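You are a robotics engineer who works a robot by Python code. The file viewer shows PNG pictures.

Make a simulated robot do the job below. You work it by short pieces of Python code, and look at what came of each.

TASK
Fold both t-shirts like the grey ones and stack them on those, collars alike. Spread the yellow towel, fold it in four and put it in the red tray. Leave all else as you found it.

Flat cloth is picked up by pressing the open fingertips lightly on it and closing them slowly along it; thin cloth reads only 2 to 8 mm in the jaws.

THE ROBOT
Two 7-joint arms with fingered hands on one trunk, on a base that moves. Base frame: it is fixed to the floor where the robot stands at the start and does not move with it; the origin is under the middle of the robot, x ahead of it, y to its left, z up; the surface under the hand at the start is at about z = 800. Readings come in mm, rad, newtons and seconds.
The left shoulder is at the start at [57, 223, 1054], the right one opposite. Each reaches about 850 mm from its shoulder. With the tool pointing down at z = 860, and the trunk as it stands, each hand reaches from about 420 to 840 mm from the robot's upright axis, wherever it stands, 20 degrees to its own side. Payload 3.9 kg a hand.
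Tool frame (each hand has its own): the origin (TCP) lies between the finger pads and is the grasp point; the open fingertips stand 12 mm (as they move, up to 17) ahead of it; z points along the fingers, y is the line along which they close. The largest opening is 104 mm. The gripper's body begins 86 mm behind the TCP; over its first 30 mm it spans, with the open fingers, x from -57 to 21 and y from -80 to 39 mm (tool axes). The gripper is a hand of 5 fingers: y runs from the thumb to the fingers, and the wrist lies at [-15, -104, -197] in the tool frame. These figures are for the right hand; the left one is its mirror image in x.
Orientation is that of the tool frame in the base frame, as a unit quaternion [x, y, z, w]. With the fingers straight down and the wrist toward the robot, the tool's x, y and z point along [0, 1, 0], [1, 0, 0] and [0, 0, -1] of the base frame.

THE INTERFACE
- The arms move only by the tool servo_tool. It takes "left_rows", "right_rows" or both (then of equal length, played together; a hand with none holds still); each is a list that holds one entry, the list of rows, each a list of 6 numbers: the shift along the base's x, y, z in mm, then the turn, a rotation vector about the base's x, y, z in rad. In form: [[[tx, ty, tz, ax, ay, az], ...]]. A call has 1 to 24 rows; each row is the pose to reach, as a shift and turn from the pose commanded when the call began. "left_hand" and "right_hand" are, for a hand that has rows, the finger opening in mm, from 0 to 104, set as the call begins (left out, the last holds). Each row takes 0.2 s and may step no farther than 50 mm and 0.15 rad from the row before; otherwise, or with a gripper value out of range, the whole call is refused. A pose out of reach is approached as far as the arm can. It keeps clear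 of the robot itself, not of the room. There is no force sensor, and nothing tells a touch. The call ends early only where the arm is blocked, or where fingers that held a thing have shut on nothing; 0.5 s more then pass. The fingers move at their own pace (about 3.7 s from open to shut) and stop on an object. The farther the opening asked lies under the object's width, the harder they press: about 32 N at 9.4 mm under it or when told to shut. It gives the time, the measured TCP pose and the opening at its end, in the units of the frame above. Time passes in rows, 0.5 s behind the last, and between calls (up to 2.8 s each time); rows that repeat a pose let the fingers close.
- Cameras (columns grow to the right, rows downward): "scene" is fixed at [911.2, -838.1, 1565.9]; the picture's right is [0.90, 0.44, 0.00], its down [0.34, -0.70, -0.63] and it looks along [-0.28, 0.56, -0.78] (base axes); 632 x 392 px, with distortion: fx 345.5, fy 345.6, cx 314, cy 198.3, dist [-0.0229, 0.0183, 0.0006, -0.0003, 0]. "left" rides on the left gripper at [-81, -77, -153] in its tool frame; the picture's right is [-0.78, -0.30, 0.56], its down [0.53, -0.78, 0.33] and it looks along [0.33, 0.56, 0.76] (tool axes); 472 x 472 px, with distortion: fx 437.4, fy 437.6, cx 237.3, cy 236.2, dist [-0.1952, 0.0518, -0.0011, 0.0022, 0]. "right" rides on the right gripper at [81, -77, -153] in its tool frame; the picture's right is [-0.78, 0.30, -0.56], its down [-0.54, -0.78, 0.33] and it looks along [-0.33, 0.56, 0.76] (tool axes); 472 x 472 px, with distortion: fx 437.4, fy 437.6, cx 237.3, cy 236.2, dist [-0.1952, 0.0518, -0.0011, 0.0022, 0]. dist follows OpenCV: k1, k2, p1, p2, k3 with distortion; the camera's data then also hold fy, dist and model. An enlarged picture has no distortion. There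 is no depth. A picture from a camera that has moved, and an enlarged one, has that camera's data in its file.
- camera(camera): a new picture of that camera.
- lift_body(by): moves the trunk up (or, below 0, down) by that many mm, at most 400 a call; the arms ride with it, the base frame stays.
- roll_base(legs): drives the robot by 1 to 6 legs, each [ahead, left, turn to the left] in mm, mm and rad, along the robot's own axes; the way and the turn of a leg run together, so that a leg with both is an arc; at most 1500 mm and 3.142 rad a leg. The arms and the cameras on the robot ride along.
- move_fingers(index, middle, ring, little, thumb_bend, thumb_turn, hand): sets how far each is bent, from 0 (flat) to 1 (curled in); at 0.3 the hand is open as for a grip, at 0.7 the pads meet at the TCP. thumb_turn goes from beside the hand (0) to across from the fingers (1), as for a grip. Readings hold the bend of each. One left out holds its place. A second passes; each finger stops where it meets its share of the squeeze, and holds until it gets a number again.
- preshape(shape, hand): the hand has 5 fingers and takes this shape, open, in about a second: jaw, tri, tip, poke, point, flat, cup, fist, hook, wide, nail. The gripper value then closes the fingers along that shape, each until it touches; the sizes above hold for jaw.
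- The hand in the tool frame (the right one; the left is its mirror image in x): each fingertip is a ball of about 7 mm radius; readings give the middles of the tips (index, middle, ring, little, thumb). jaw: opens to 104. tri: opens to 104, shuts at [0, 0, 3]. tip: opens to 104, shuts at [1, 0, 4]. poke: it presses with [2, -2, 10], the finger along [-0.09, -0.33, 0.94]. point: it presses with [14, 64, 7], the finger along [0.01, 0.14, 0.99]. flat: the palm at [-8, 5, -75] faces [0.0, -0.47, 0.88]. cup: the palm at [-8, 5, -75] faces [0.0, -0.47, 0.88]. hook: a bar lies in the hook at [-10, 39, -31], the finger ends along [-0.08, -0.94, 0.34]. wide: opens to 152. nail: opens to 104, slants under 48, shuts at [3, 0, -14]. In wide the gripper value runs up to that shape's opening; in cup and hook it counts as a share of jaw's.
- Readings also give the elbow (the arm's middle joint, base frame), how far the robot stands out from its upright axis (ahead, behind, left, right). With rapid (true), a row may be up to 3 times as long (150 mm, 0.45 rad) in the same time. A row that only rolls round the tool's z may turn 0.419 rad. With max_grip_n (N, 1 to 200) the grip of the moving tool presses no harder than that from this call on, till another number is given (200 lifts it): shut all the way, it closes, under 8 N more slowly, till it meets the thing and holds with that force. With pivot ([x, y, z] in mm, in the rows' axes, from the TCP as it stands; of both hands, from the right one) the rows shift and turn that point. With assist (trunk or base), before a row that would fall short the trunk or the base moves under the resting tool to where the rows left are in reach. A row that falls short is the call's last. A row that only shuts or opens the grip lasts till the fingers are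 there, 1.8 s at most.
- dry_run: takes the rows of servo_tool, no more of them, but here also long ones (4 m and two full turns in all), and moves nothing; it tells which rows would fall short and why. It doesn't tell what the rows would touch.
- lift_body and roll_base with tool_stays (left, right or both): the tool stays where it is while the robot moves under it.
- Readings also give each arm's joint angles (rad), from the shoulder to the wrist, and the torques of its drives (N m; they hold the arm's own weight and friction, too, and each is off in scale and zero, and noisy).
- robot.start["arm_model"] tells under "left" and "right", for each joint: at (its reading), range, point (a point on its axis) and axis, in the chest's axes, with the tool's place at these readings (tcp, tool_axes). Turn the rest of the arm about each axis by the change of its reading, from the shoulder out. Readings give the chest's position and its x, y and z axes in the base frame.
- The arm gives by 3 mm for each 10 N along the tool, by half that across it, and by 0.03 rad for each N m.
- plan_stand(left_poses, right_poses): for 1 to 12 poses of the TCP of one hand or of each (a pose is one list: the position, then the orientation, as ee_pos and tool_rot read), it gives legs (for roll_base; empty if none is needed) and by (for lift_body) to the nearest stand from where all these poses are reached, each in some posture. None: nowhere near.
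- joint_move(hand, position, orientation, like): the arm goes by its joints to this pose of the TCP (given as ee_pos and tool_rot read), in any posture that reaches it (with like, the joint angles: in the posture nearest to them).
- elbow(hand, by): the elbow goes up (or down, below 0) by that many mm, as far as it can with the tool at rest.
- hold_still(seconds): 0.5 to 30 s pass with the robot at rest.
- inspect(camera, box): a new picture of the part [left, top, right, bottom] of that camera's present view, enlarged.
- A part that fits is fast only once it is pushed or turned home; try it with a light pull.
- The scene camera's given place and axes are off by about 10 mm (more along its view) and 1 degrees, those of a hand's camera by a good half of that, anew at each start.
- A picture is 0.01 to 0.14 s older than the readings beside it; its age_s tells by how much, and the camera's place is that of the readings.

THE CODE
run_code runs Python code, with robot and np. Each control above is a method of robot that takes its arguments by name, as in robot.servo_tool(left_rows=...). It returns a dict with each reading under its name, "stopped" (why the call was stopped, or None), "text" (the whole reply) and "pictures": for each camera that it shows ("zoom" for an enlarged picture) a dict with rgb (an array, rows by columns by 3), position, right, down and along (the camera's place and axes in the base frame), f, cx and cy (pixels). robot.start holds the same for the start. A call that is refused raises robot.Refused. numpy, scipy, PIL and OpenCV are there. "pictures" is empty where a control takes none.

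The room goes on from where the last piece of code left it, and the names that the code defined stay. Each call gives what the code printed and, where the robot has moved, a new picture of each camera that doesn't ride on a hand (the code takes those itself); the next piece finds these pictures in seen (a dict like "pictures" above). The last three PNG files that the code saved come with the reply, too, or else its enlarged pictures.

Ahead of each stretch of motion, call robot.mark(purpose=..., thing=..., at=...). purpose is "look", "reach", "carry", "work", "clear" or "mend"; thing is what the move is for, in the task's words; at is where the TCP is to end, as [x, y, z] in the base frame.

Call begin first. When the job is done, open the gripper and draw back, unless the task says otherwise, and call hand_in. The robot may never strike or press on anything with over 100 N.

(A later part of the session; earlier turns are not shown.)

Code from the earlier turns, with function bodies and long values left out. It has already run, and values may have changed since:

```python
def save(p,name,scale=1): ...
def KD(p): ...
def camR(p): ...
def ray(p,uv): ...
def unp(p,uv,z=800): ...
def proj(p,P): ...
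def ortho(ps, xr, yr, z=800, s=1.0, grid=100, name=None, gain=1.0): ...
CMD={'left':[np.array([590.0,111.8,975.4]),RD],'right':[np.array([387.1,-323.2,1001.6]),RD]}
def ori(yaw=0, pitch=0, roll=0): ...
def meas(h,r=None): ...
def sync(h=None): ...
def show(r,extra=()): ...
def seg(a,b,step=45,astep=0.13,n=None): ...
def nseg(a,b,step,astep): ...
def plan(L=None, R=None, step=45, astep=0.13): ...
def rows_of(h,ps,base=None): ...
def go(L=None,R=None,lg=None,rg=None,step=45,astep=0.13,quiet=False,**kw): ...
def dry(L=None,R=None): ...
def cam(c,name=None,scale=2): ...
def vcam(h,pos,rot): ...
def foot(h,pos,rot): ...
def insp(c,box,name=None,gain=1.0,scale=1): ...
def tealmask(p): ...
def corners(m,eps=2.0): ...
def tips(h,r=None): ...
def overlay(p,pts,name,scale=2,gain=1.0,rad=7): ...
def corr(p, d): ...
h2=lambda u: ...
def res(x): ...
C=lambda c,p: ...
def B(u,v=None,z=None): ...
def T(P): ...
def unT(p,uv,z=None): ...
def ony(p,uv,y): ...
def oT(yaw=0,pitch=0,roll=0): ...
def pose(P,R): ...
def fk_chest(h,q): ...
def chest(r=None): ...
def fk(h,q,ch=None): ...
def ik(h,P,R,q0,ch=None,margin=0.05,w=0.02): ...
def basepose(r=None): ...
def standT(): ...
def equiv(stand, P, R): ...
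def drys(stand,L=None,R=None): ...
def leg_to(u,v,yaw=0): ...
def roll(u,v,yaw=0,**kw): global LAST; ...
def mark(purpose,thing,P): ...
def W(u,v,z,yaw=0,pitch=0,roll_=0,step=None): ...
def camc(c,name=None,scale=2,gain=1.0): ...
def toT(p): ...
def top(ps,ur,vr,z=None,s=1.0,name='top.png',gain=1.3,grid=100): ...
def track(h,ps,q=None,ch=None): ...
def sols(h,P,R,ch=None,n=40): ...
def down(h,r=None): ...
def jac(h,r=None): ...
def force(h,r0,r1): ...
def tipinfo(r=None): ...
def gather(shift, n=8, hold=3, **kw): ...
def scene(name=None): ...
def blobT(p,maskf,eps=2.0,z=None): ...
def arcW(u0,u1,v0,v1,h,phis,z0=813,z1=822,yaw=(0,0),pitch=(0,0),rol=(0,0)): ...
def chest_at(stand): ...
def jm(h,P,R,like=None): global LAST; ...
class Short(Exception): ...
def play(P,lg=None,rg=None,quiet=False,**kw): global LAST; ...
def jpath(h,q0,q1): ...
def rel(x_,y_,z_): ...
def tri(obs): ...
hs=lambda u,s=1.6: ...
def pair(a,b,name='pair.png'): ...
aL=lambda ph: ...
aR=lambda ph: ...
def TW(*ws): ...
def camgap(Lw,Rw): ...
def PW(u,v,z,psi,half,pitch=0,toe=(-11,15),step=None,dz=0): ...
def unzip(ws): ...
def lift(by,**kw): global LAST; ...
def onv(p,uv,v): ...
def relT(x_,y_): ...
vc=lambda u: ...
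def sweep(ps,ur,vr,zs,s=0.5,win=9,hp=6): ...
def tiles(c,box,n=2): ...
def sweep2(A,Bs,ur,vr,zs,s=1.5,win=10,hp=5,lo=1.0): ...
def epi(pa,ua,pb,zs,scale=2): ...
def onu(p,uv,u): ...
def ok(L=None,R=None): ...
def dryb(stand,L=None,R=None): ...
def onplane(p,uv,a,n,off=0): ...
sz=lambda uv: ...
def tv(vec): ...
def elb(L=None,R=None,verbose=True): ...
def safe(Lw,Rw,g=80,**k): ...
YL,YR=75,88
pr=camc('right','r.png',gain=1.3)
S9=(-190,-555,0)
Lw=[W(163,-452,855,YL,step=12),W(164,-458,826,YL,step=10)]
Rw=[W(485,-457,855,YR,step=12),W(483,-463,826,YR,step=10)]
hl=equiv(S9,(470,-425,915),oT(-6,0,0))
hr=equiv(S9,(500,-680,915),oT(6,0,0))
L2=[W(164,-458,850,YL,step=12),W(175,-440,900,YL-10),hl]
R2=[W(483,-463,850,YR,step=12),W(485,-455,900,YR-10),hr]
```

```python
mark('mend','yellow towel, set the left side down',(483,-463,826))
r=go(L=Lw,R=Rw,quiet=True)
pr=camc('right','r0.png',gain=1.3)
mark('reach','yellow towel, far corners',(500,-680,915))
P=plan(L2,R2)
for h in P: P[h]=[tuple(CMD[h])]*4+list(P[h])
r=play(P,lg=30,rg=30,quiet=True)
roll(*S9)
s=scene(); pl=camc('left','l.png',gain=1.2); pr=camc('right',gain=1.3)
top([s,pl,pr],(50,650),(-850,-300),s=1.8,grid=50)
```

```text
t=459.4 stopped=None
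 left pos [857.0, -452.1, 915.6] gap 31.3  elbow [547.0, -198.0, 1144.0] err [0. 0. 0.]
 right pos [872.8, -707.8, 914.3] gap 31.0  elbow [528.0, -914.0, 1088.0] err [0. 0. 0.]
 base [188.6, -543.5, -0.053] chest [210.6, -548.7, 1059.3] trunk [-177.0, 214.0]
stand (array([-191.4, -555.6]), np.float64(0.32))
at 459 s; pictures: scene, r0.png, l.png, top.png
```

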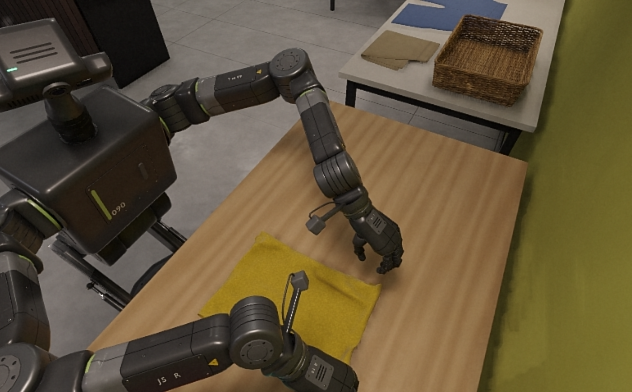

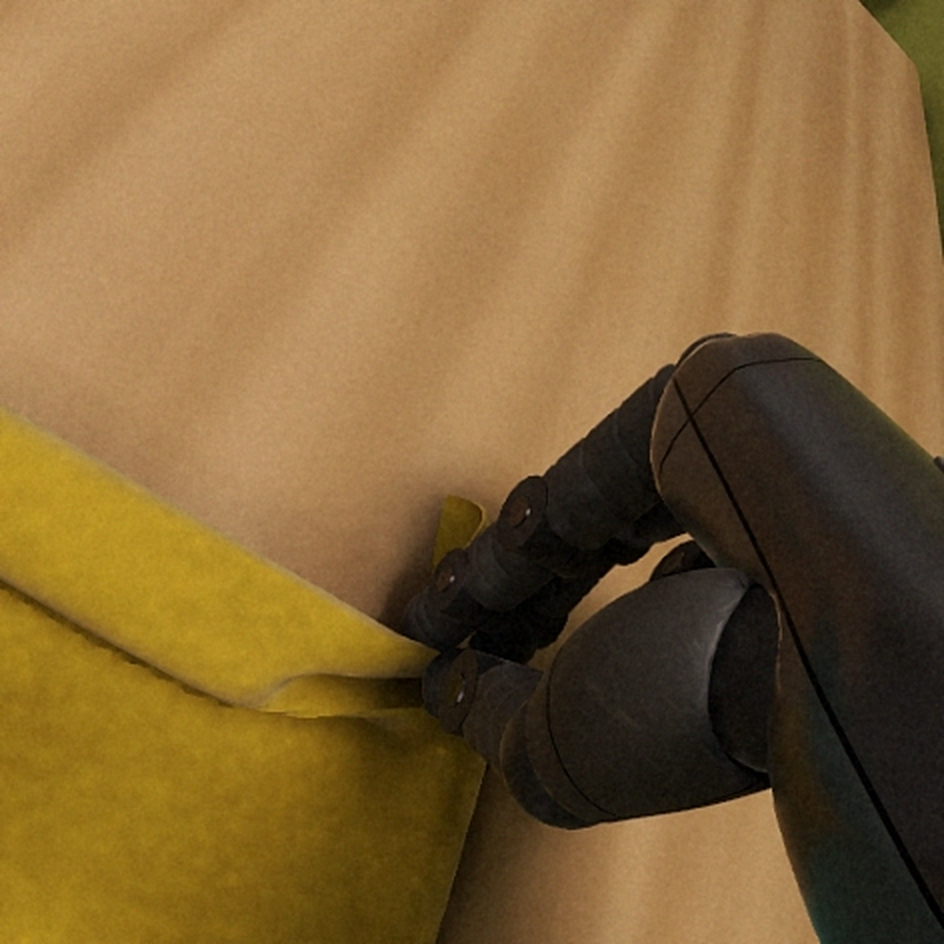

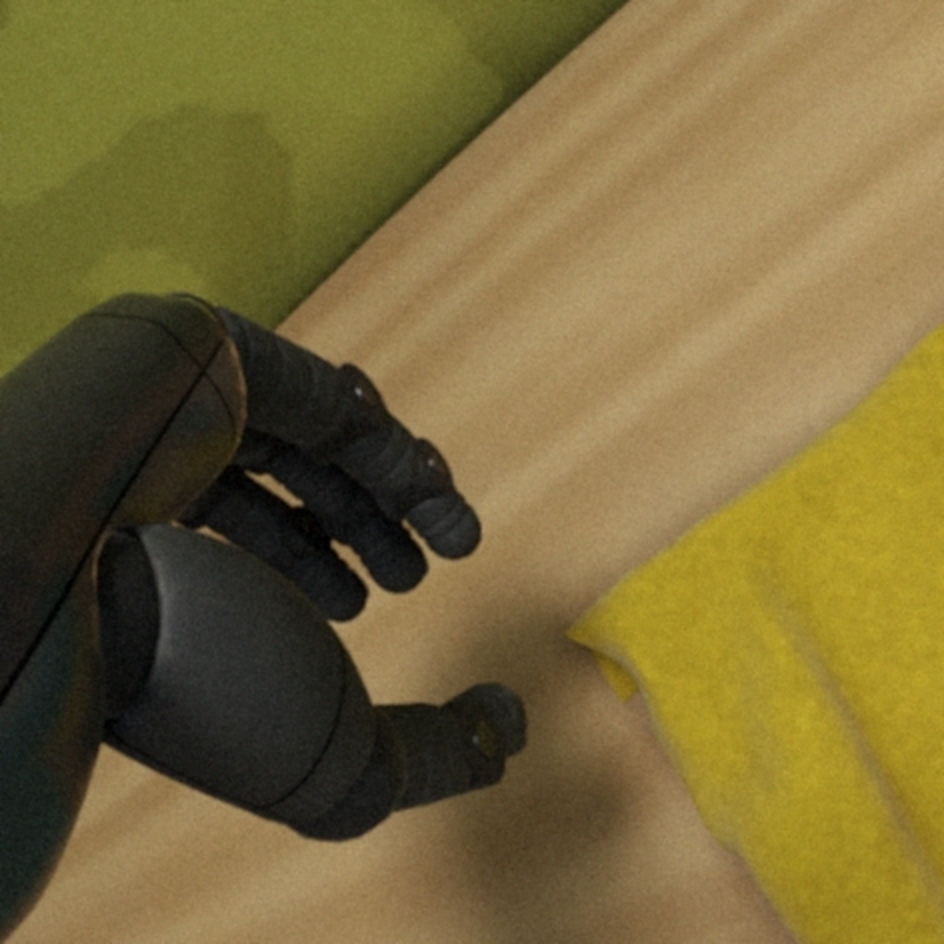

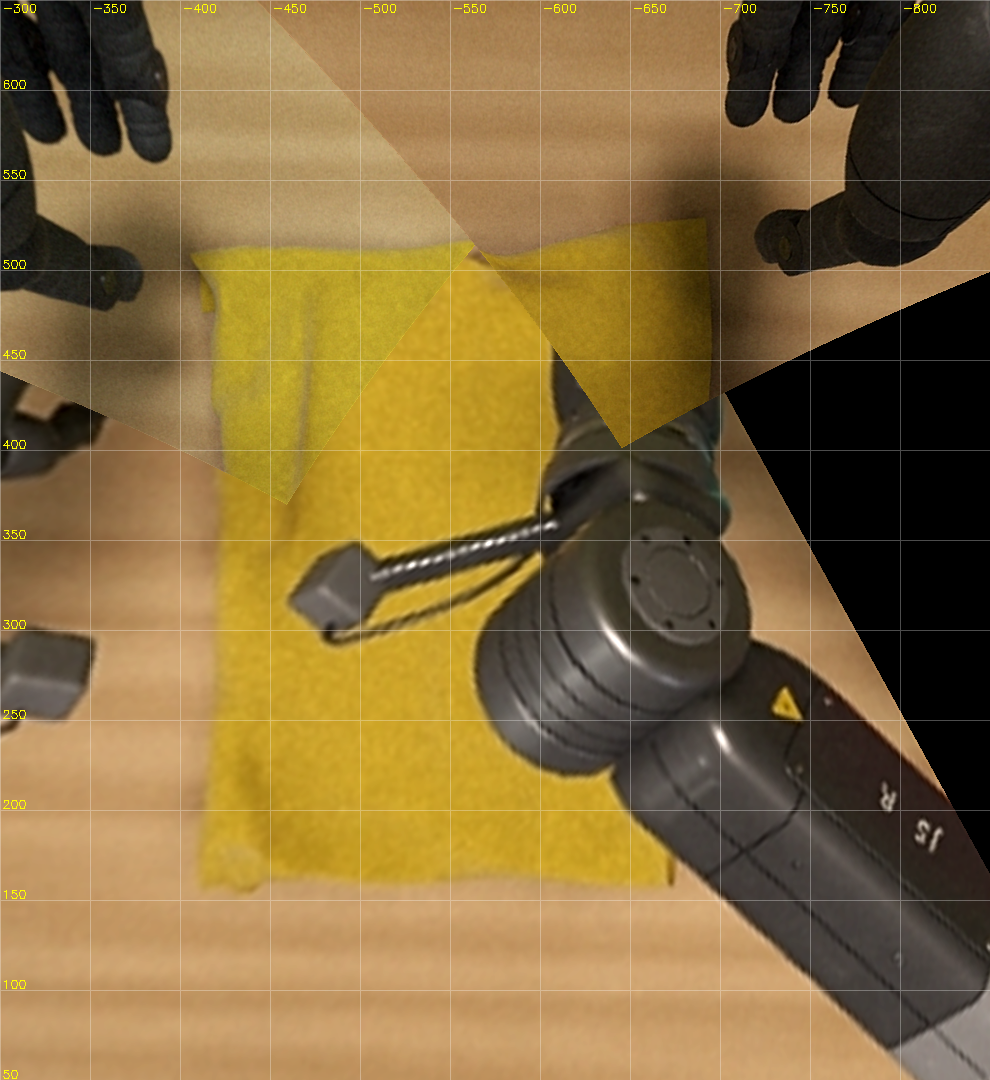

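```python
z1=C('left',insp('left',(260,270,400,430),'z1.png',1.4,scale=2))
z2=C('scene',insp('scene',(320,265,400,365),'z2.png',1.4,scale=2.4))
z3=C('right',insp('right',(0,180,240,420),'z3.png',1.5,scale=2))
```

```text
at 459 s; pictures: z1.png, z2.png, z3.png
```

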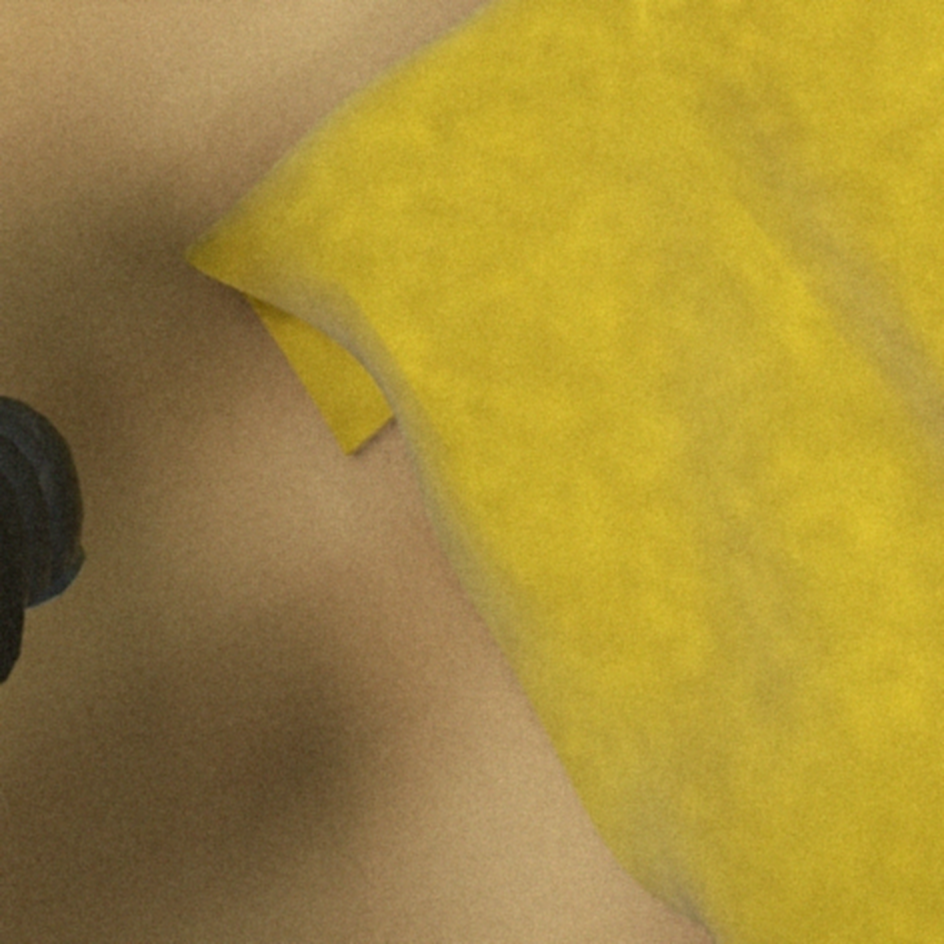

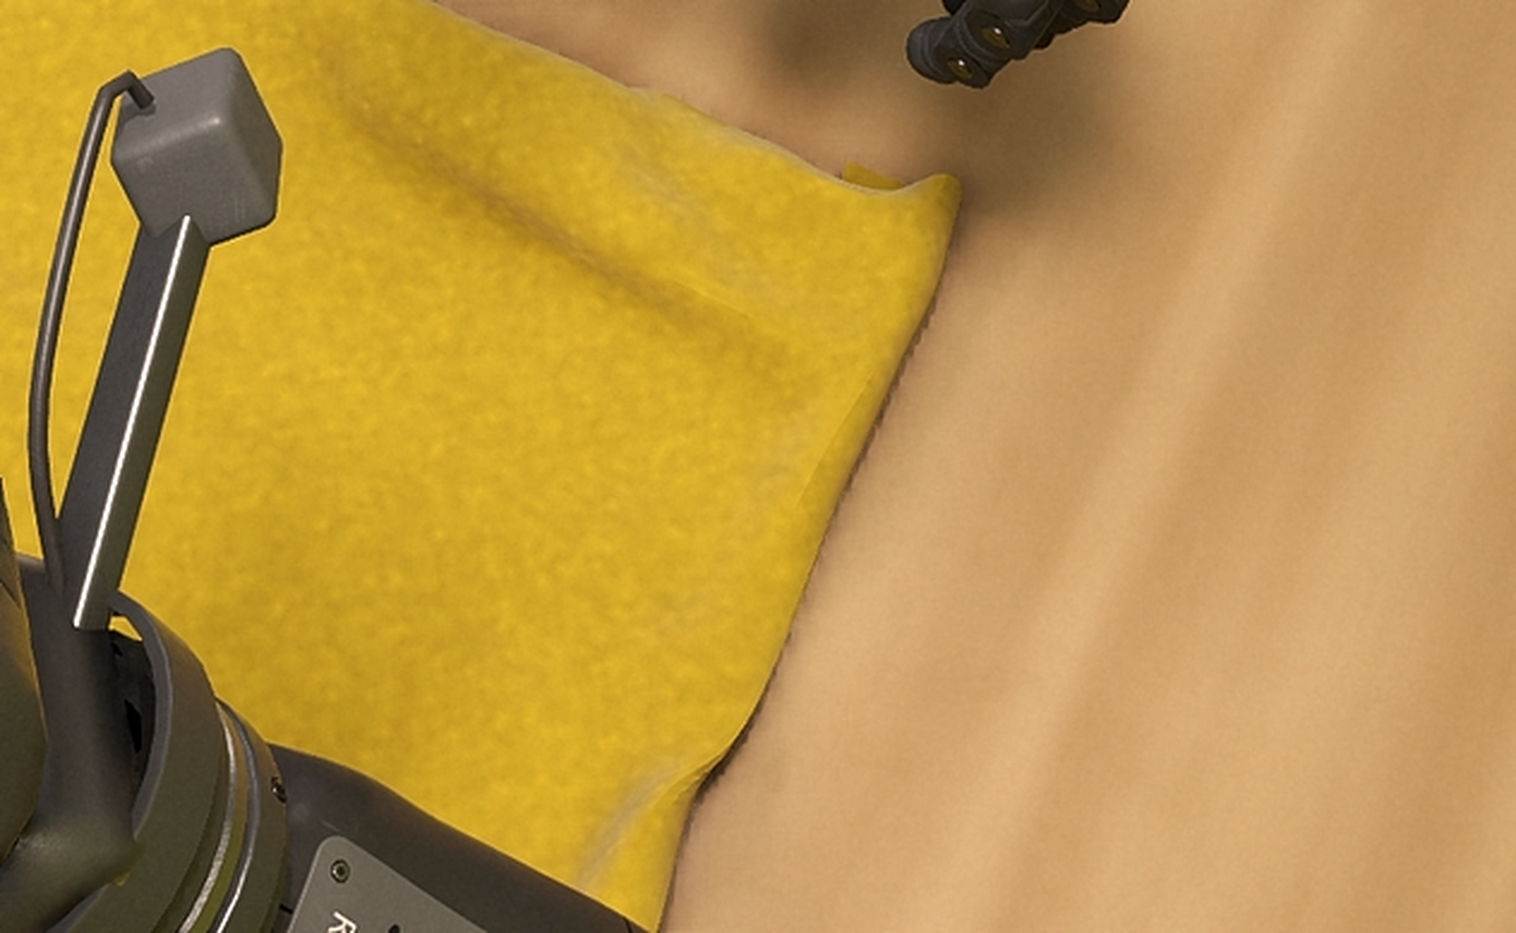

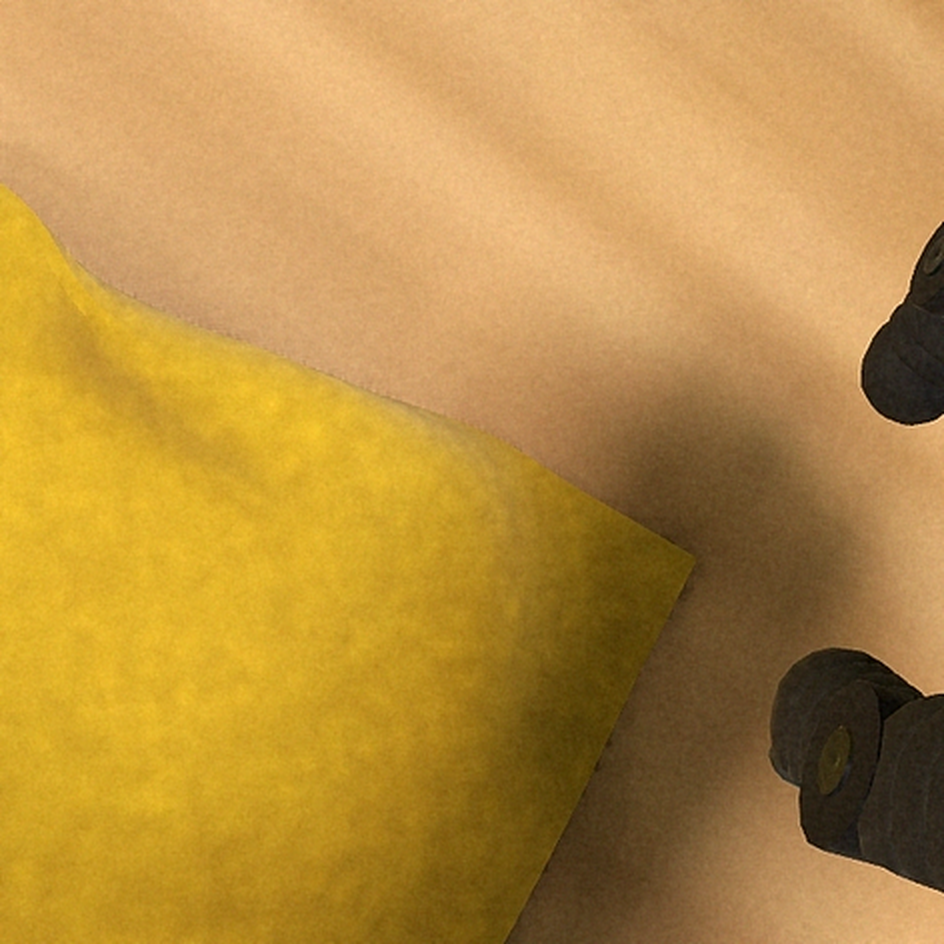

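```python
Lw=[W(444,-488,845,-12,step=30),W(444,-490,809,-12,step=10)]
Rw=[W(508,-674,845,8,step=30),W(508,-674,809,8,step=10)]
L2=[W(442,-490,835,-12,step=12),W(432,-490,895,-12,step=25),W(405,-500,905,-14,step=20),W(370,-515,868,-16,step=20),W(335,-530,828,-16,step=15)]
R2=[W(501,-675,820,8)]+[W(498,-680,826,8)]*4
print(safe(Lw+L2,Rw+R2), min(camgap(*[plan(Lw+L2,Rw+R2)[h] for h in('left','right')])))
```

```text
True 84
at 459 s; pictures: scene
```

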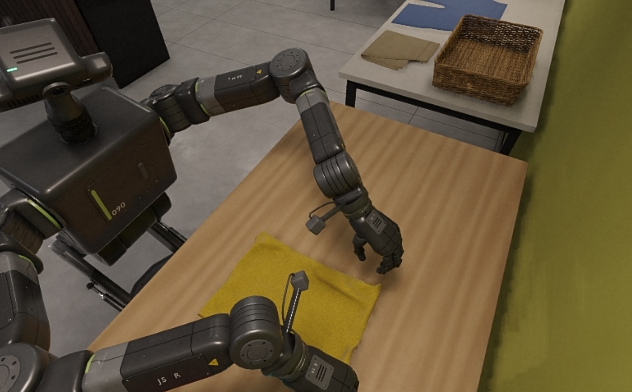

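```python
mark('reach','yellow towel, far-right corner and top layer',(508,-674,809))
r=go(L=Lw,R=Rw,lg=34,rg=26,quiet=True); tipinfo()
r=gather({'left':0,'right':-6},n=5,hold=4,quiet=True)
mark('work','yellow towel, free the hidden corner',(335,-530,828))
r=go(L=L2[:3],R=R2[:3],quiet=True); tipinfo()
pl=camc('left','l.png',gain=1.2); pr=camc('right','r.png',gain=1.3)
z=insp('scene',(260,220,420,392),'z.png',1.4,scale=2)
```

```text
left tcp [ 443.8 -488.7  811.7] tips z [800.1 799.9 803.8 817.1 801.5] bend [0.57, 0.57, 0.57, 0.57, 0.57, 1.0] gap 34.6 tq [15.06, -0.77, 5.55, -1.53, -0.18, 0.4, -0.04]
right tcp [ 508.  -672.6  812.4] tips z [800.9 801.7 805.2 818.3 802.7] bend [0.6, 0.6, 0.6, 0.6, 0.59, 1.0] gap 27.0 tq [15.55, -2.06, 4.65, -0.55, 0.03, 0.14, -0.1]
left tcp [ 404.5 -498.3  904.9] tips z [894.1 893.4 897.9 909.5 894.6] bend [0.7, 0.7, 0.72, 0.72, 0.7, 1.0] gap 0.0 tq [15.88, -0.77, 7.44, -2.68, -0.52, 0.48, -0.04]
right tcp [ 497.9 -678.9  826. ] tips z [814.5 815.9 818.2 830.6 818. ] bend [0.68, 0.72, 0.71, 0.71, 0.73, 1.0] gap 0.0 tq [18.48, -1.65, 6.1, -0.9, -0.33, 0.44, -0.08]
at 467 s; pictures: scene, l.png, r.png, z.png
```

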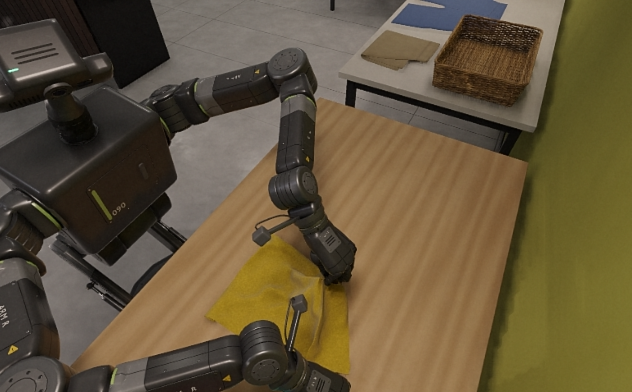

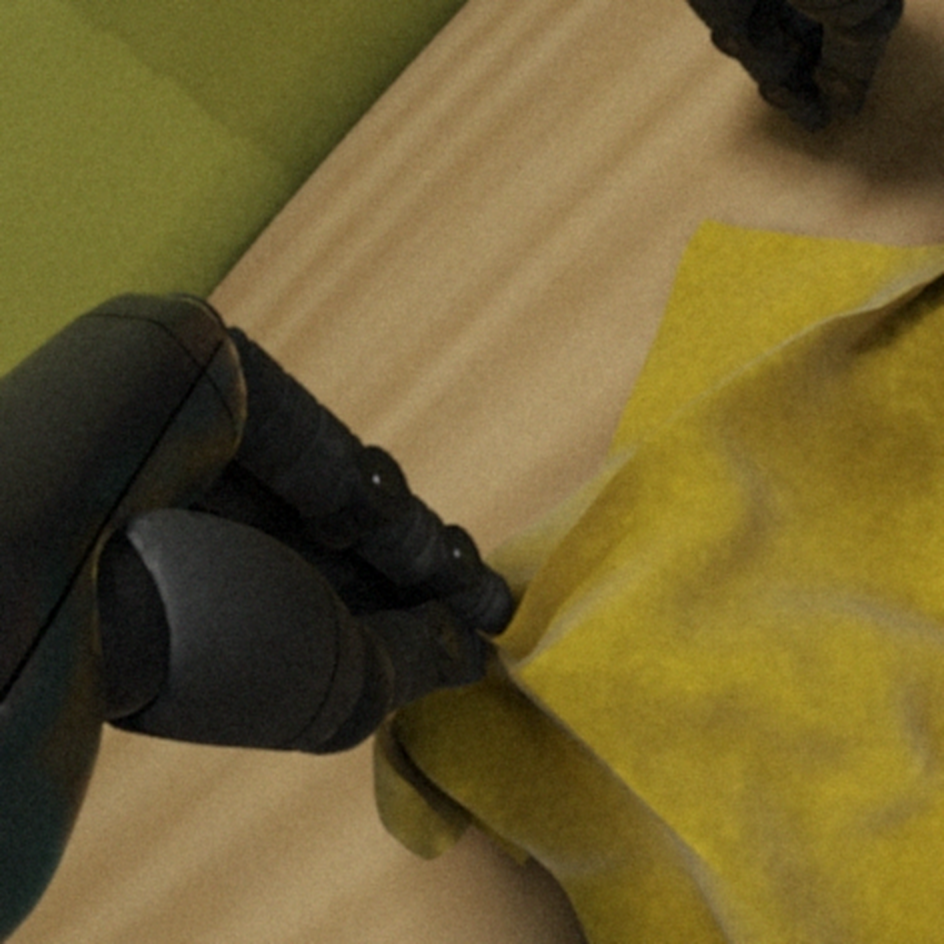

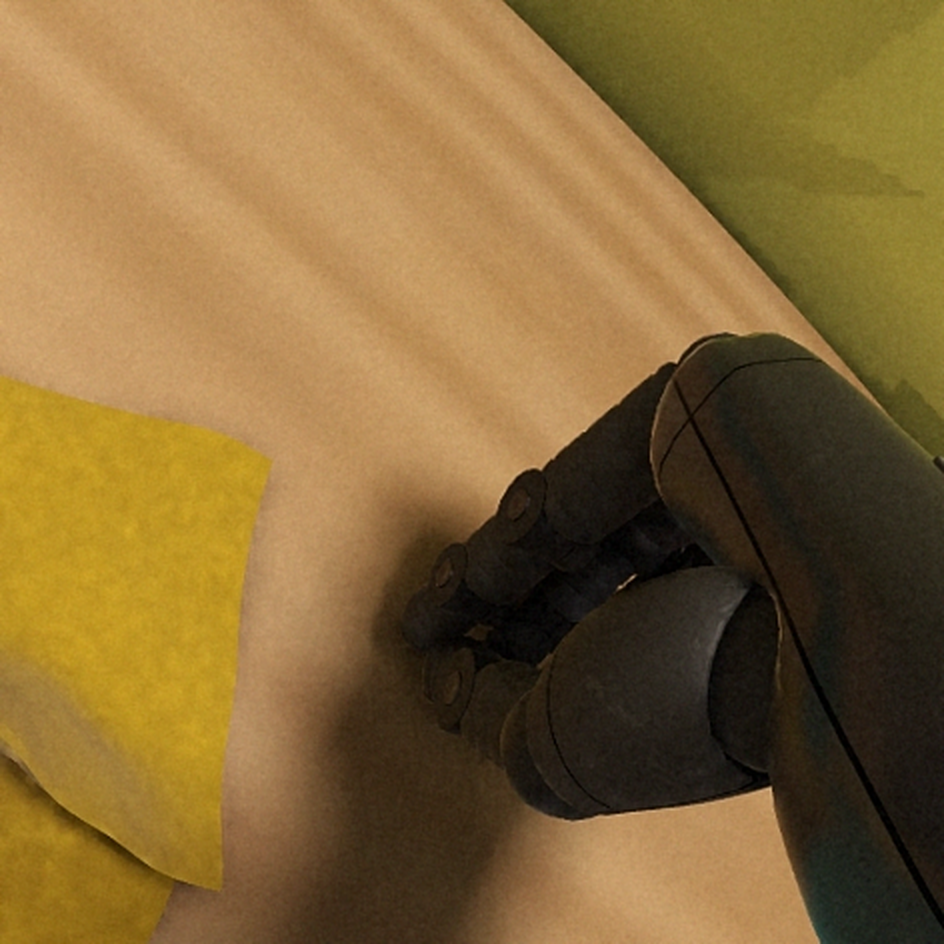

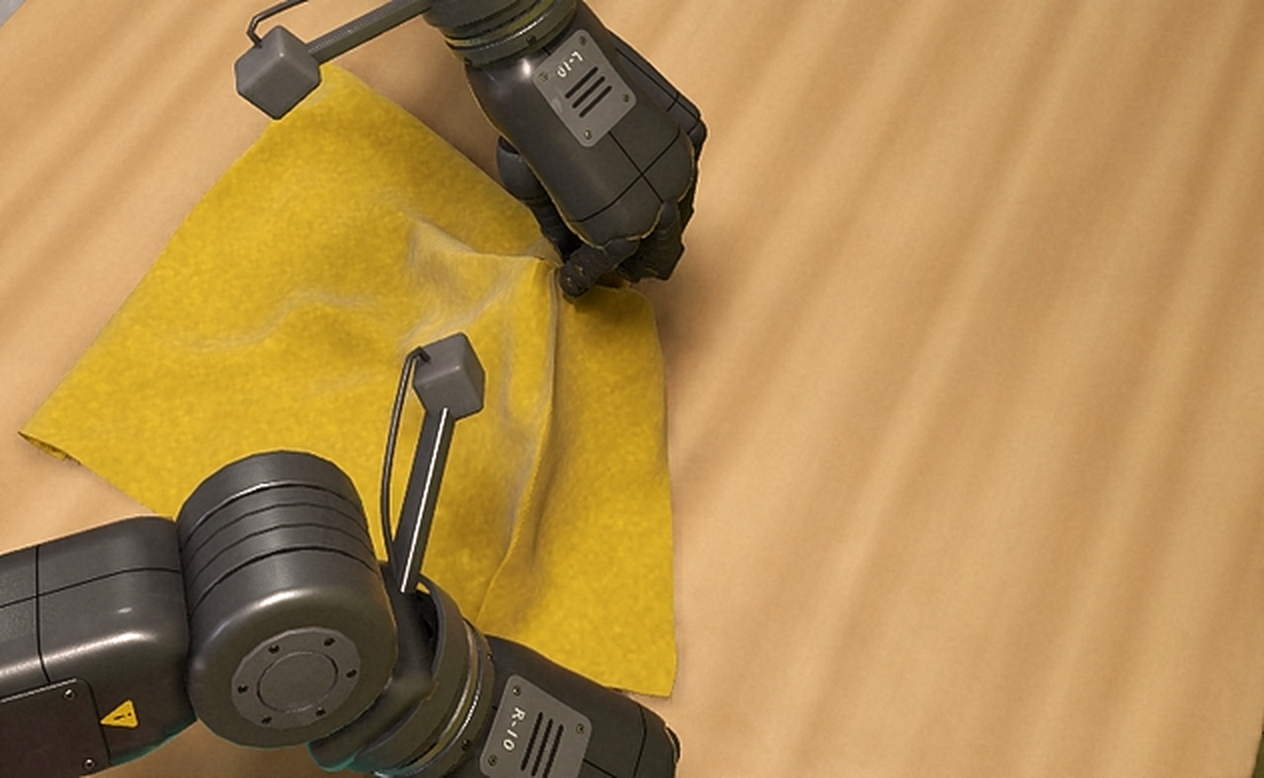

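```python
z1=C('left',insp('left',(160,320,310,470),'z1.png',1.7,scale=2))
z2=C('scene',insp('scene',(300,250,370,310),'z2.png',1.8,scale=2))
print(unT(pr,h2((272,461)),802))
for z_ in (801,815,830): print(z_,unT(pl,h2((430,858)),z_).round(),unT(pl,h2((525,862)),z_).round())
```

```text
[[ 517.85 -622.91  802.  ]]
801 [[ 410. -402.  801.]] [[ 388. -433.  801.]]
815 [[ 405. -411.  815.]] [[ 384. -440.  815.]]
830 [[ 399. -420.  830.]] [[ 379. -447.  830.]]
at 468 s; pictures: z1.png, z2.png
```

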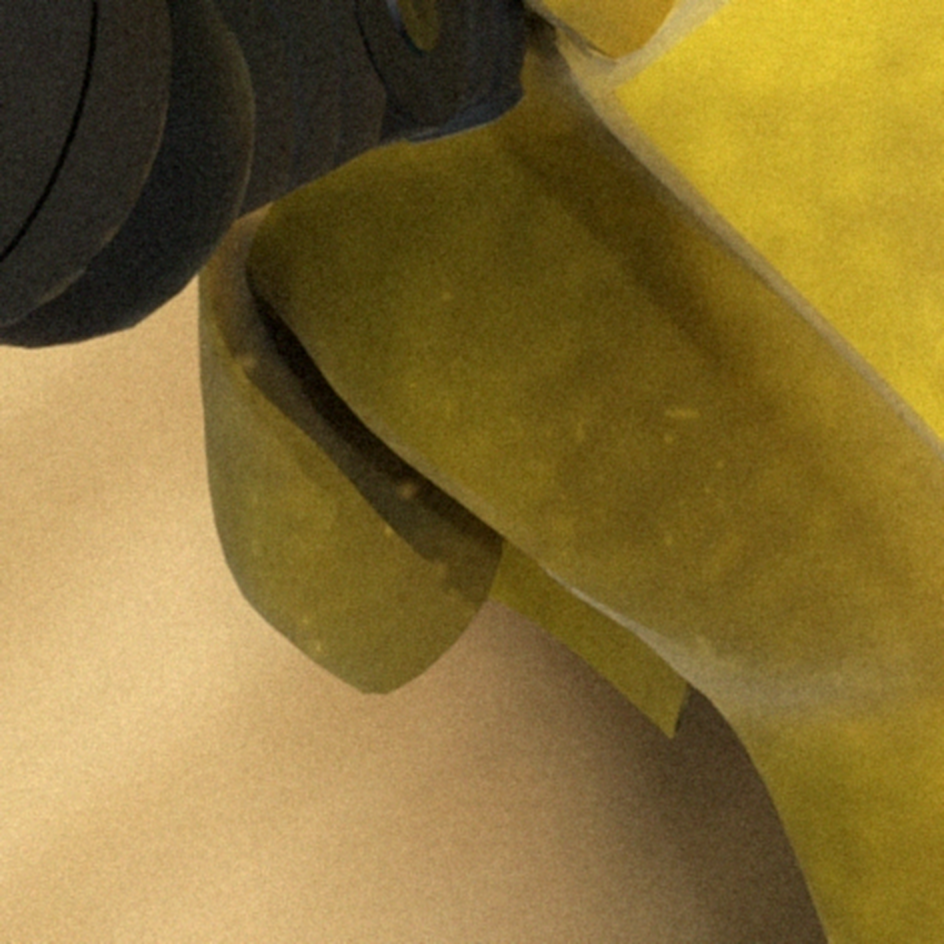

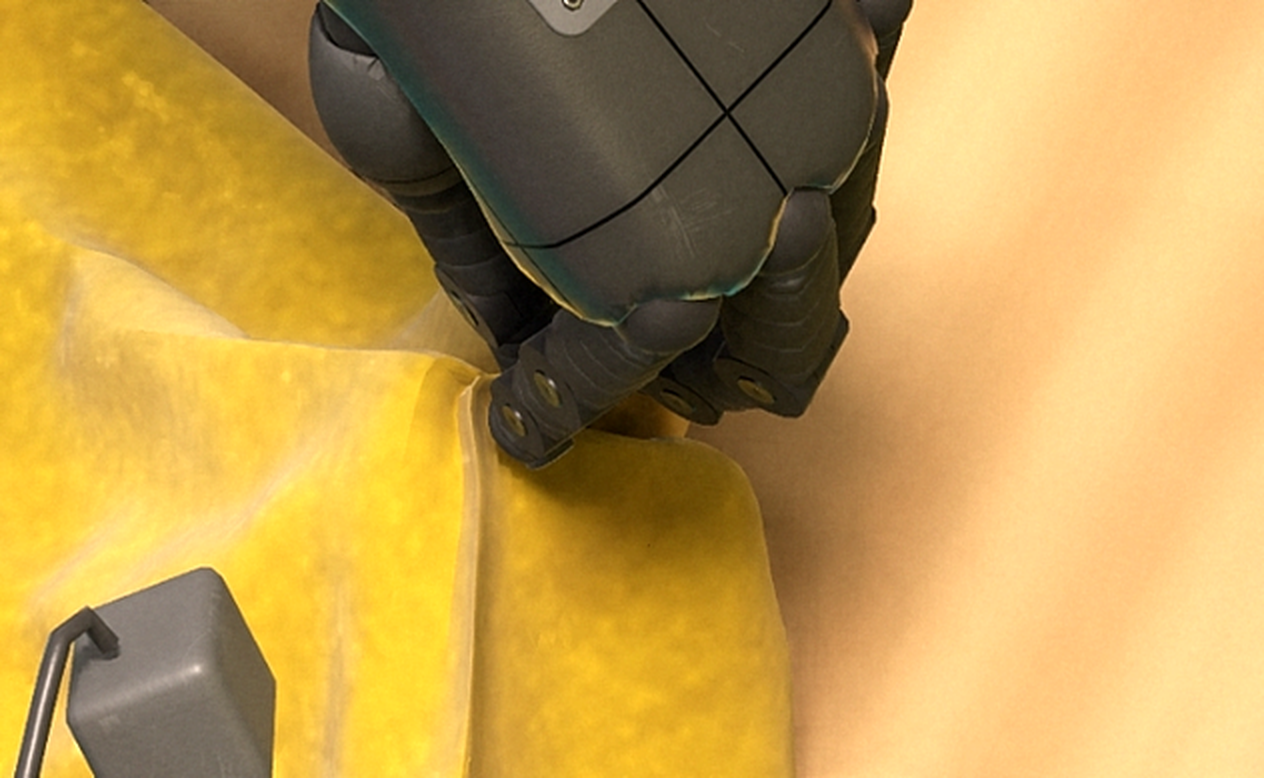

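```python
Lw=[W(395,-502,975,-14,step=20)]
Rw=[W(480,-700,885,8,step=20)]
if safe(Lw,Rw):
    mark('work','yellow towel, free the hidden corner',(395,-502,975))
    r=go(L=Lw,R=Rw,rg=38,quiet=True)
pl=camc('left','l.png',gain=1.3); pr=camc('right','r.png',gain=1.3)
z=insp('scene',(240,200,420,392),'z.png',1.4,scale=2)
```

```text
at 470 s; pictures: scene, l.png, r.png, z.png
```

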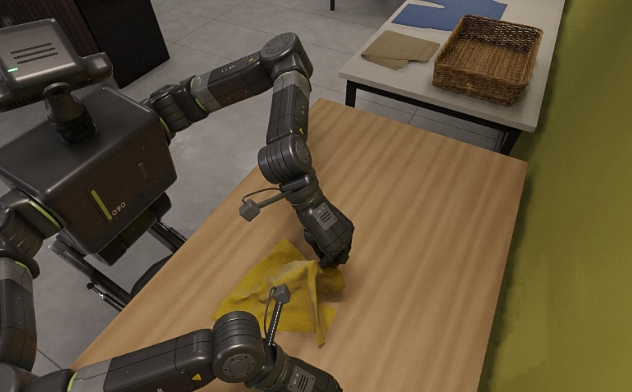

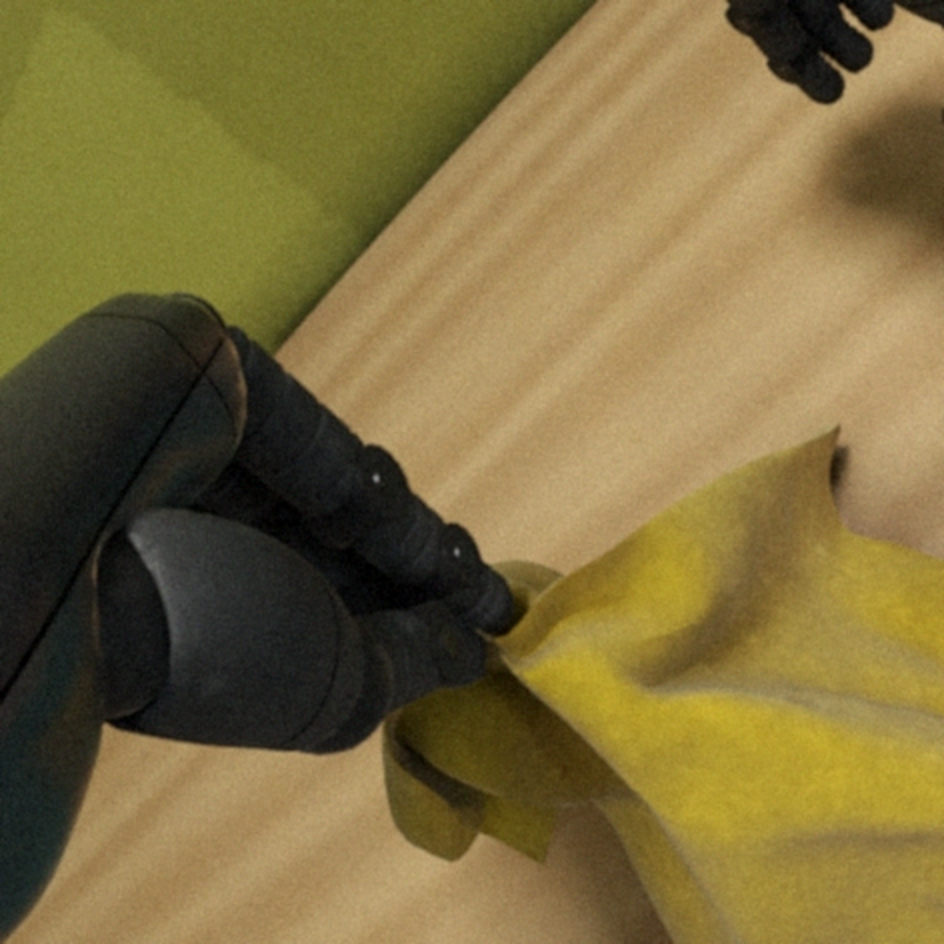

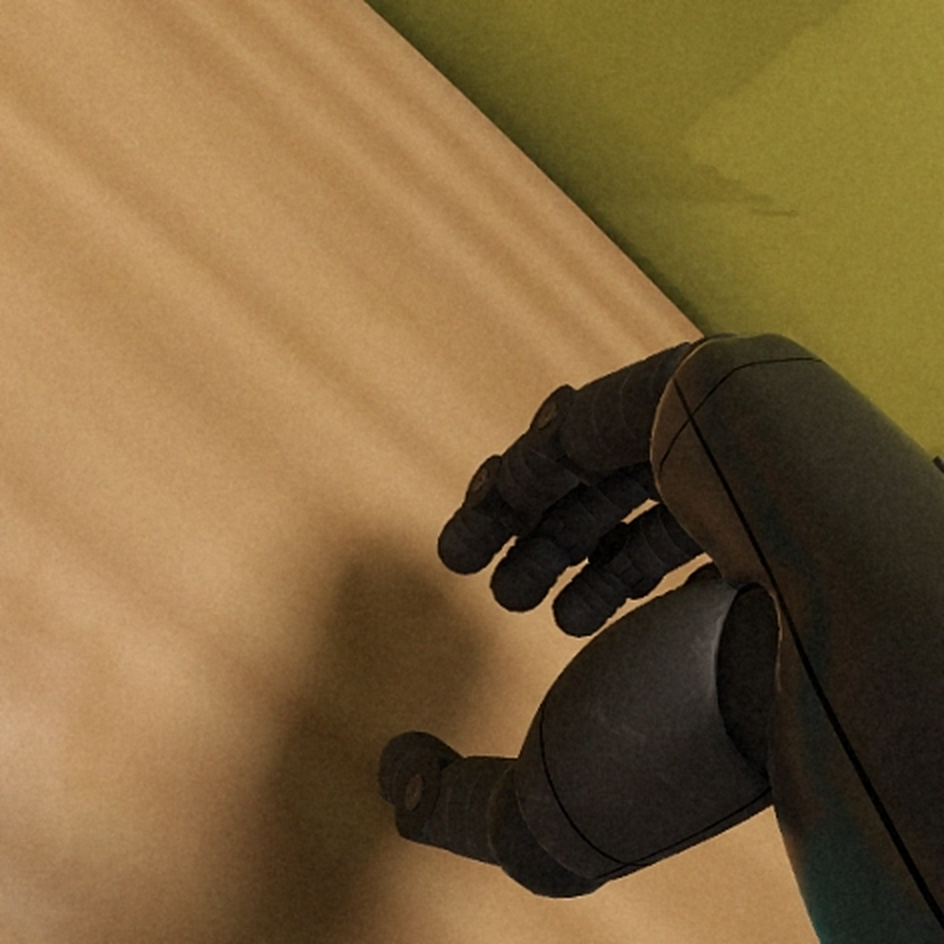

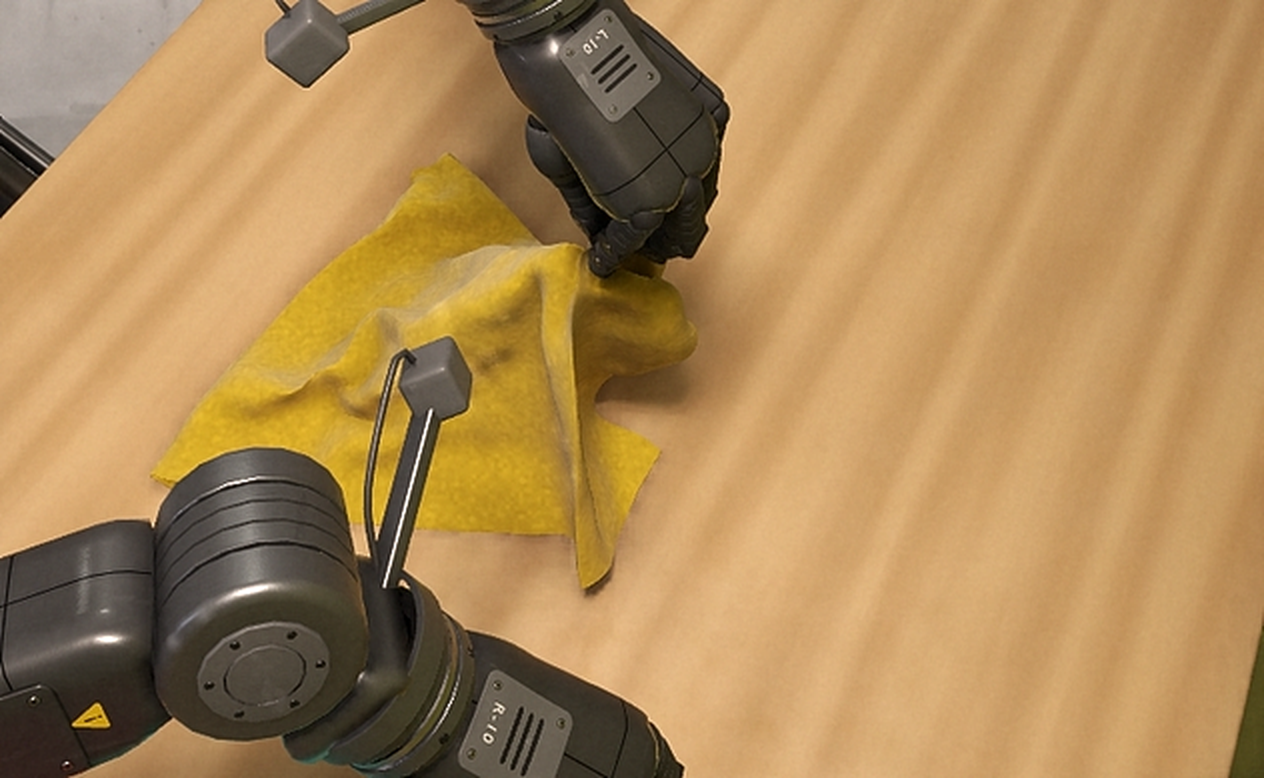

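```python
Lw=[W(415,-420,955,-14,step=25),W(425,-335,925,-14,step=25)]
Rw=[W(460,-650,888,10),W(440,-585,890,12)]
if safe(Lw,Rw):
    mark('reach','yellow towel, far-right corner',(440,-585,890))
    r=go(L=Lw,R=Rw,rg=36,quiet=True)
s=scene(); pl=camc('left',gain=1.3); pr=camc('right','r.png',gain=1.3)
z=insp('scene',(240,170,420,362),'z.png',1.4,scale=2)
top([s,pr],(150,600),(-700,-200),s=2,grid=50)
```

```text
at 473 s; pictures: scene, r.png, z.png, top.png
```

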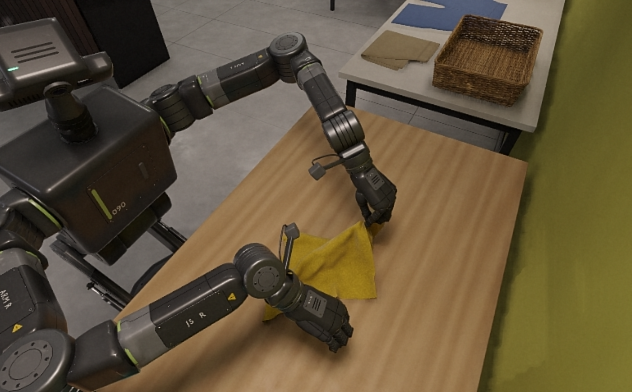

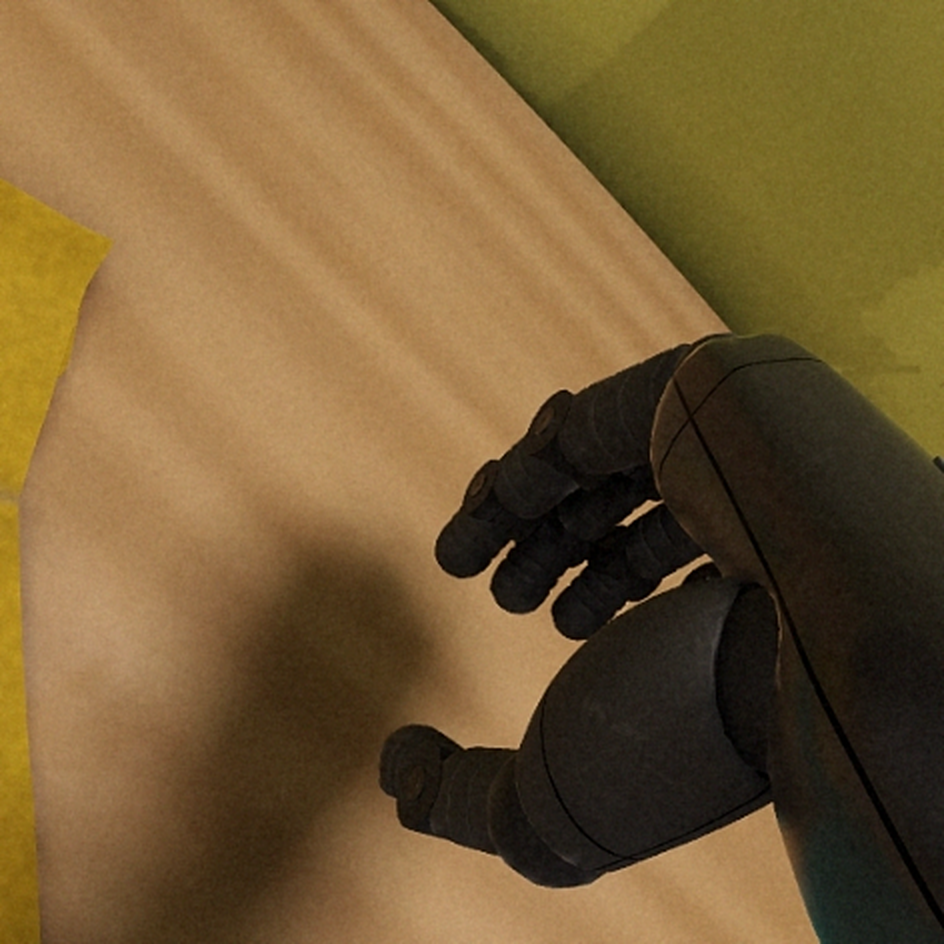

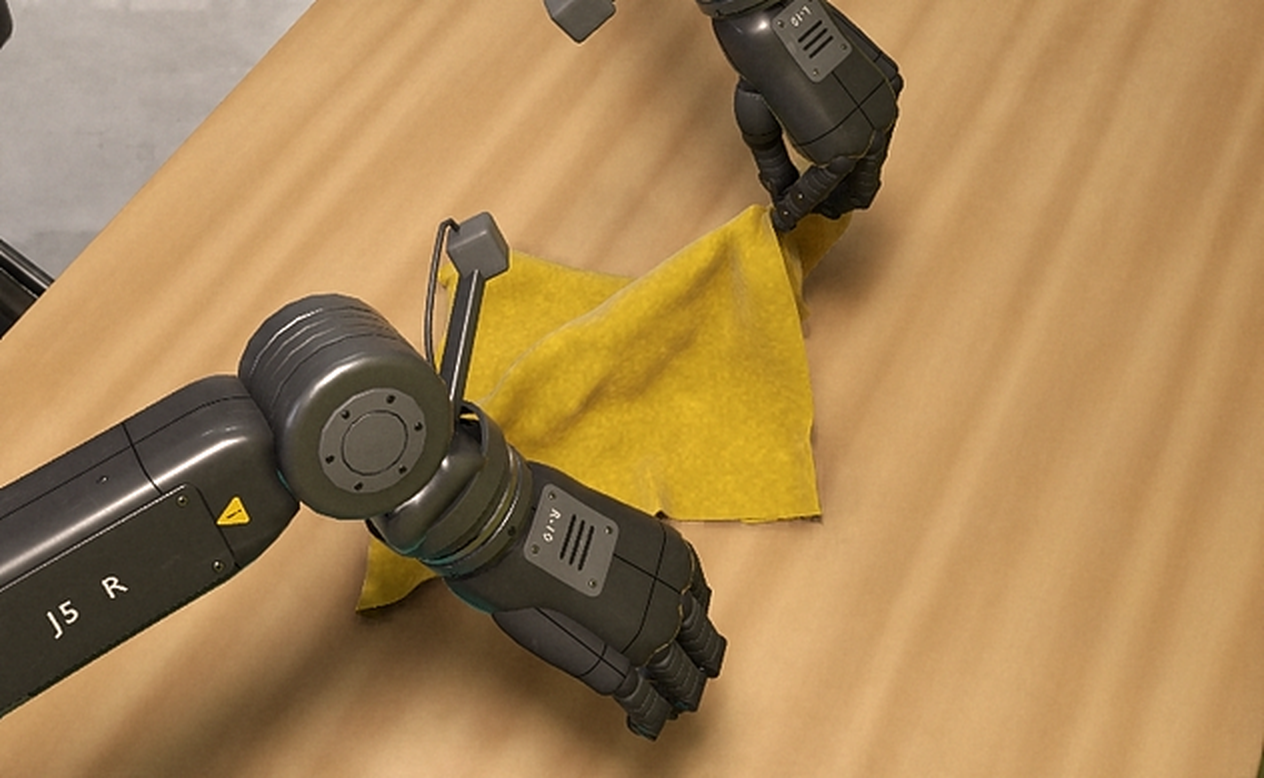

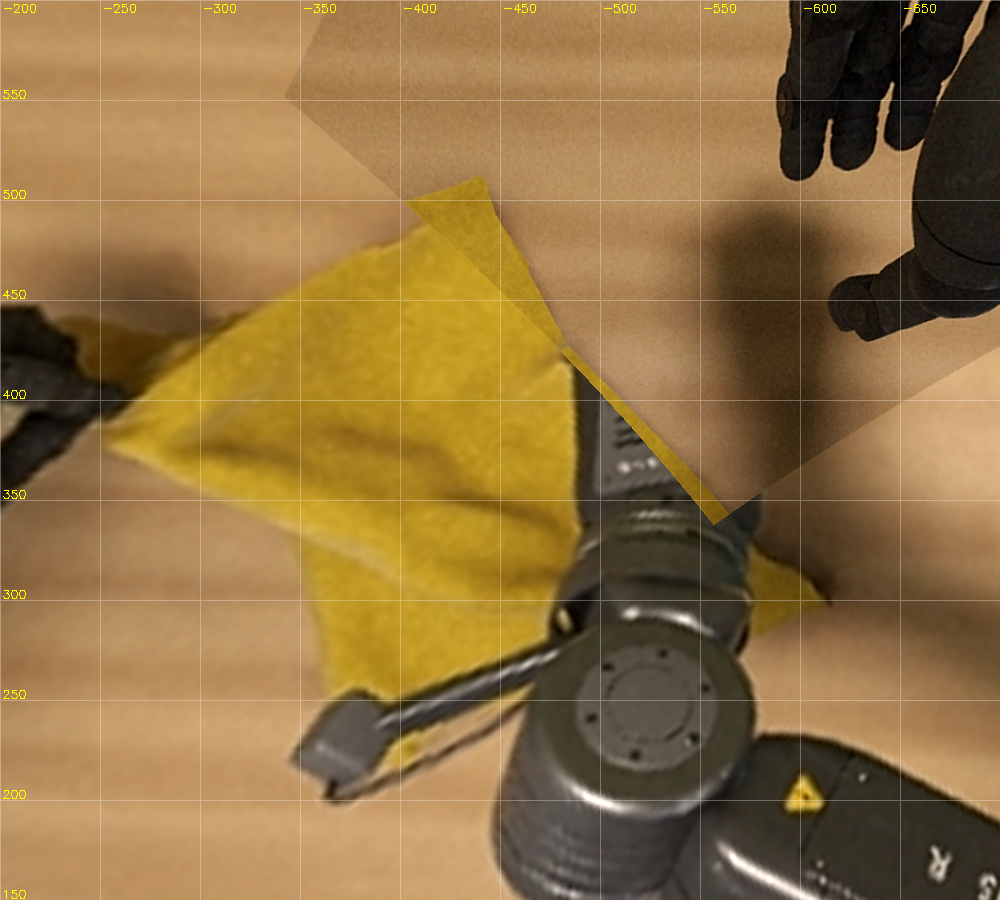

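```python
z1=C('scene',insp('scene',(335,265,395,315),'z1.png',1.4,scale=2))
z2=C('scene',insp('scene',(245,290,305,340),'z2.png',1.6,scale=2))
pl=camc('left','l.png',gain=1.3)
```

```text
at 473 s; pictures: z1.png, z2.png, l.png
```

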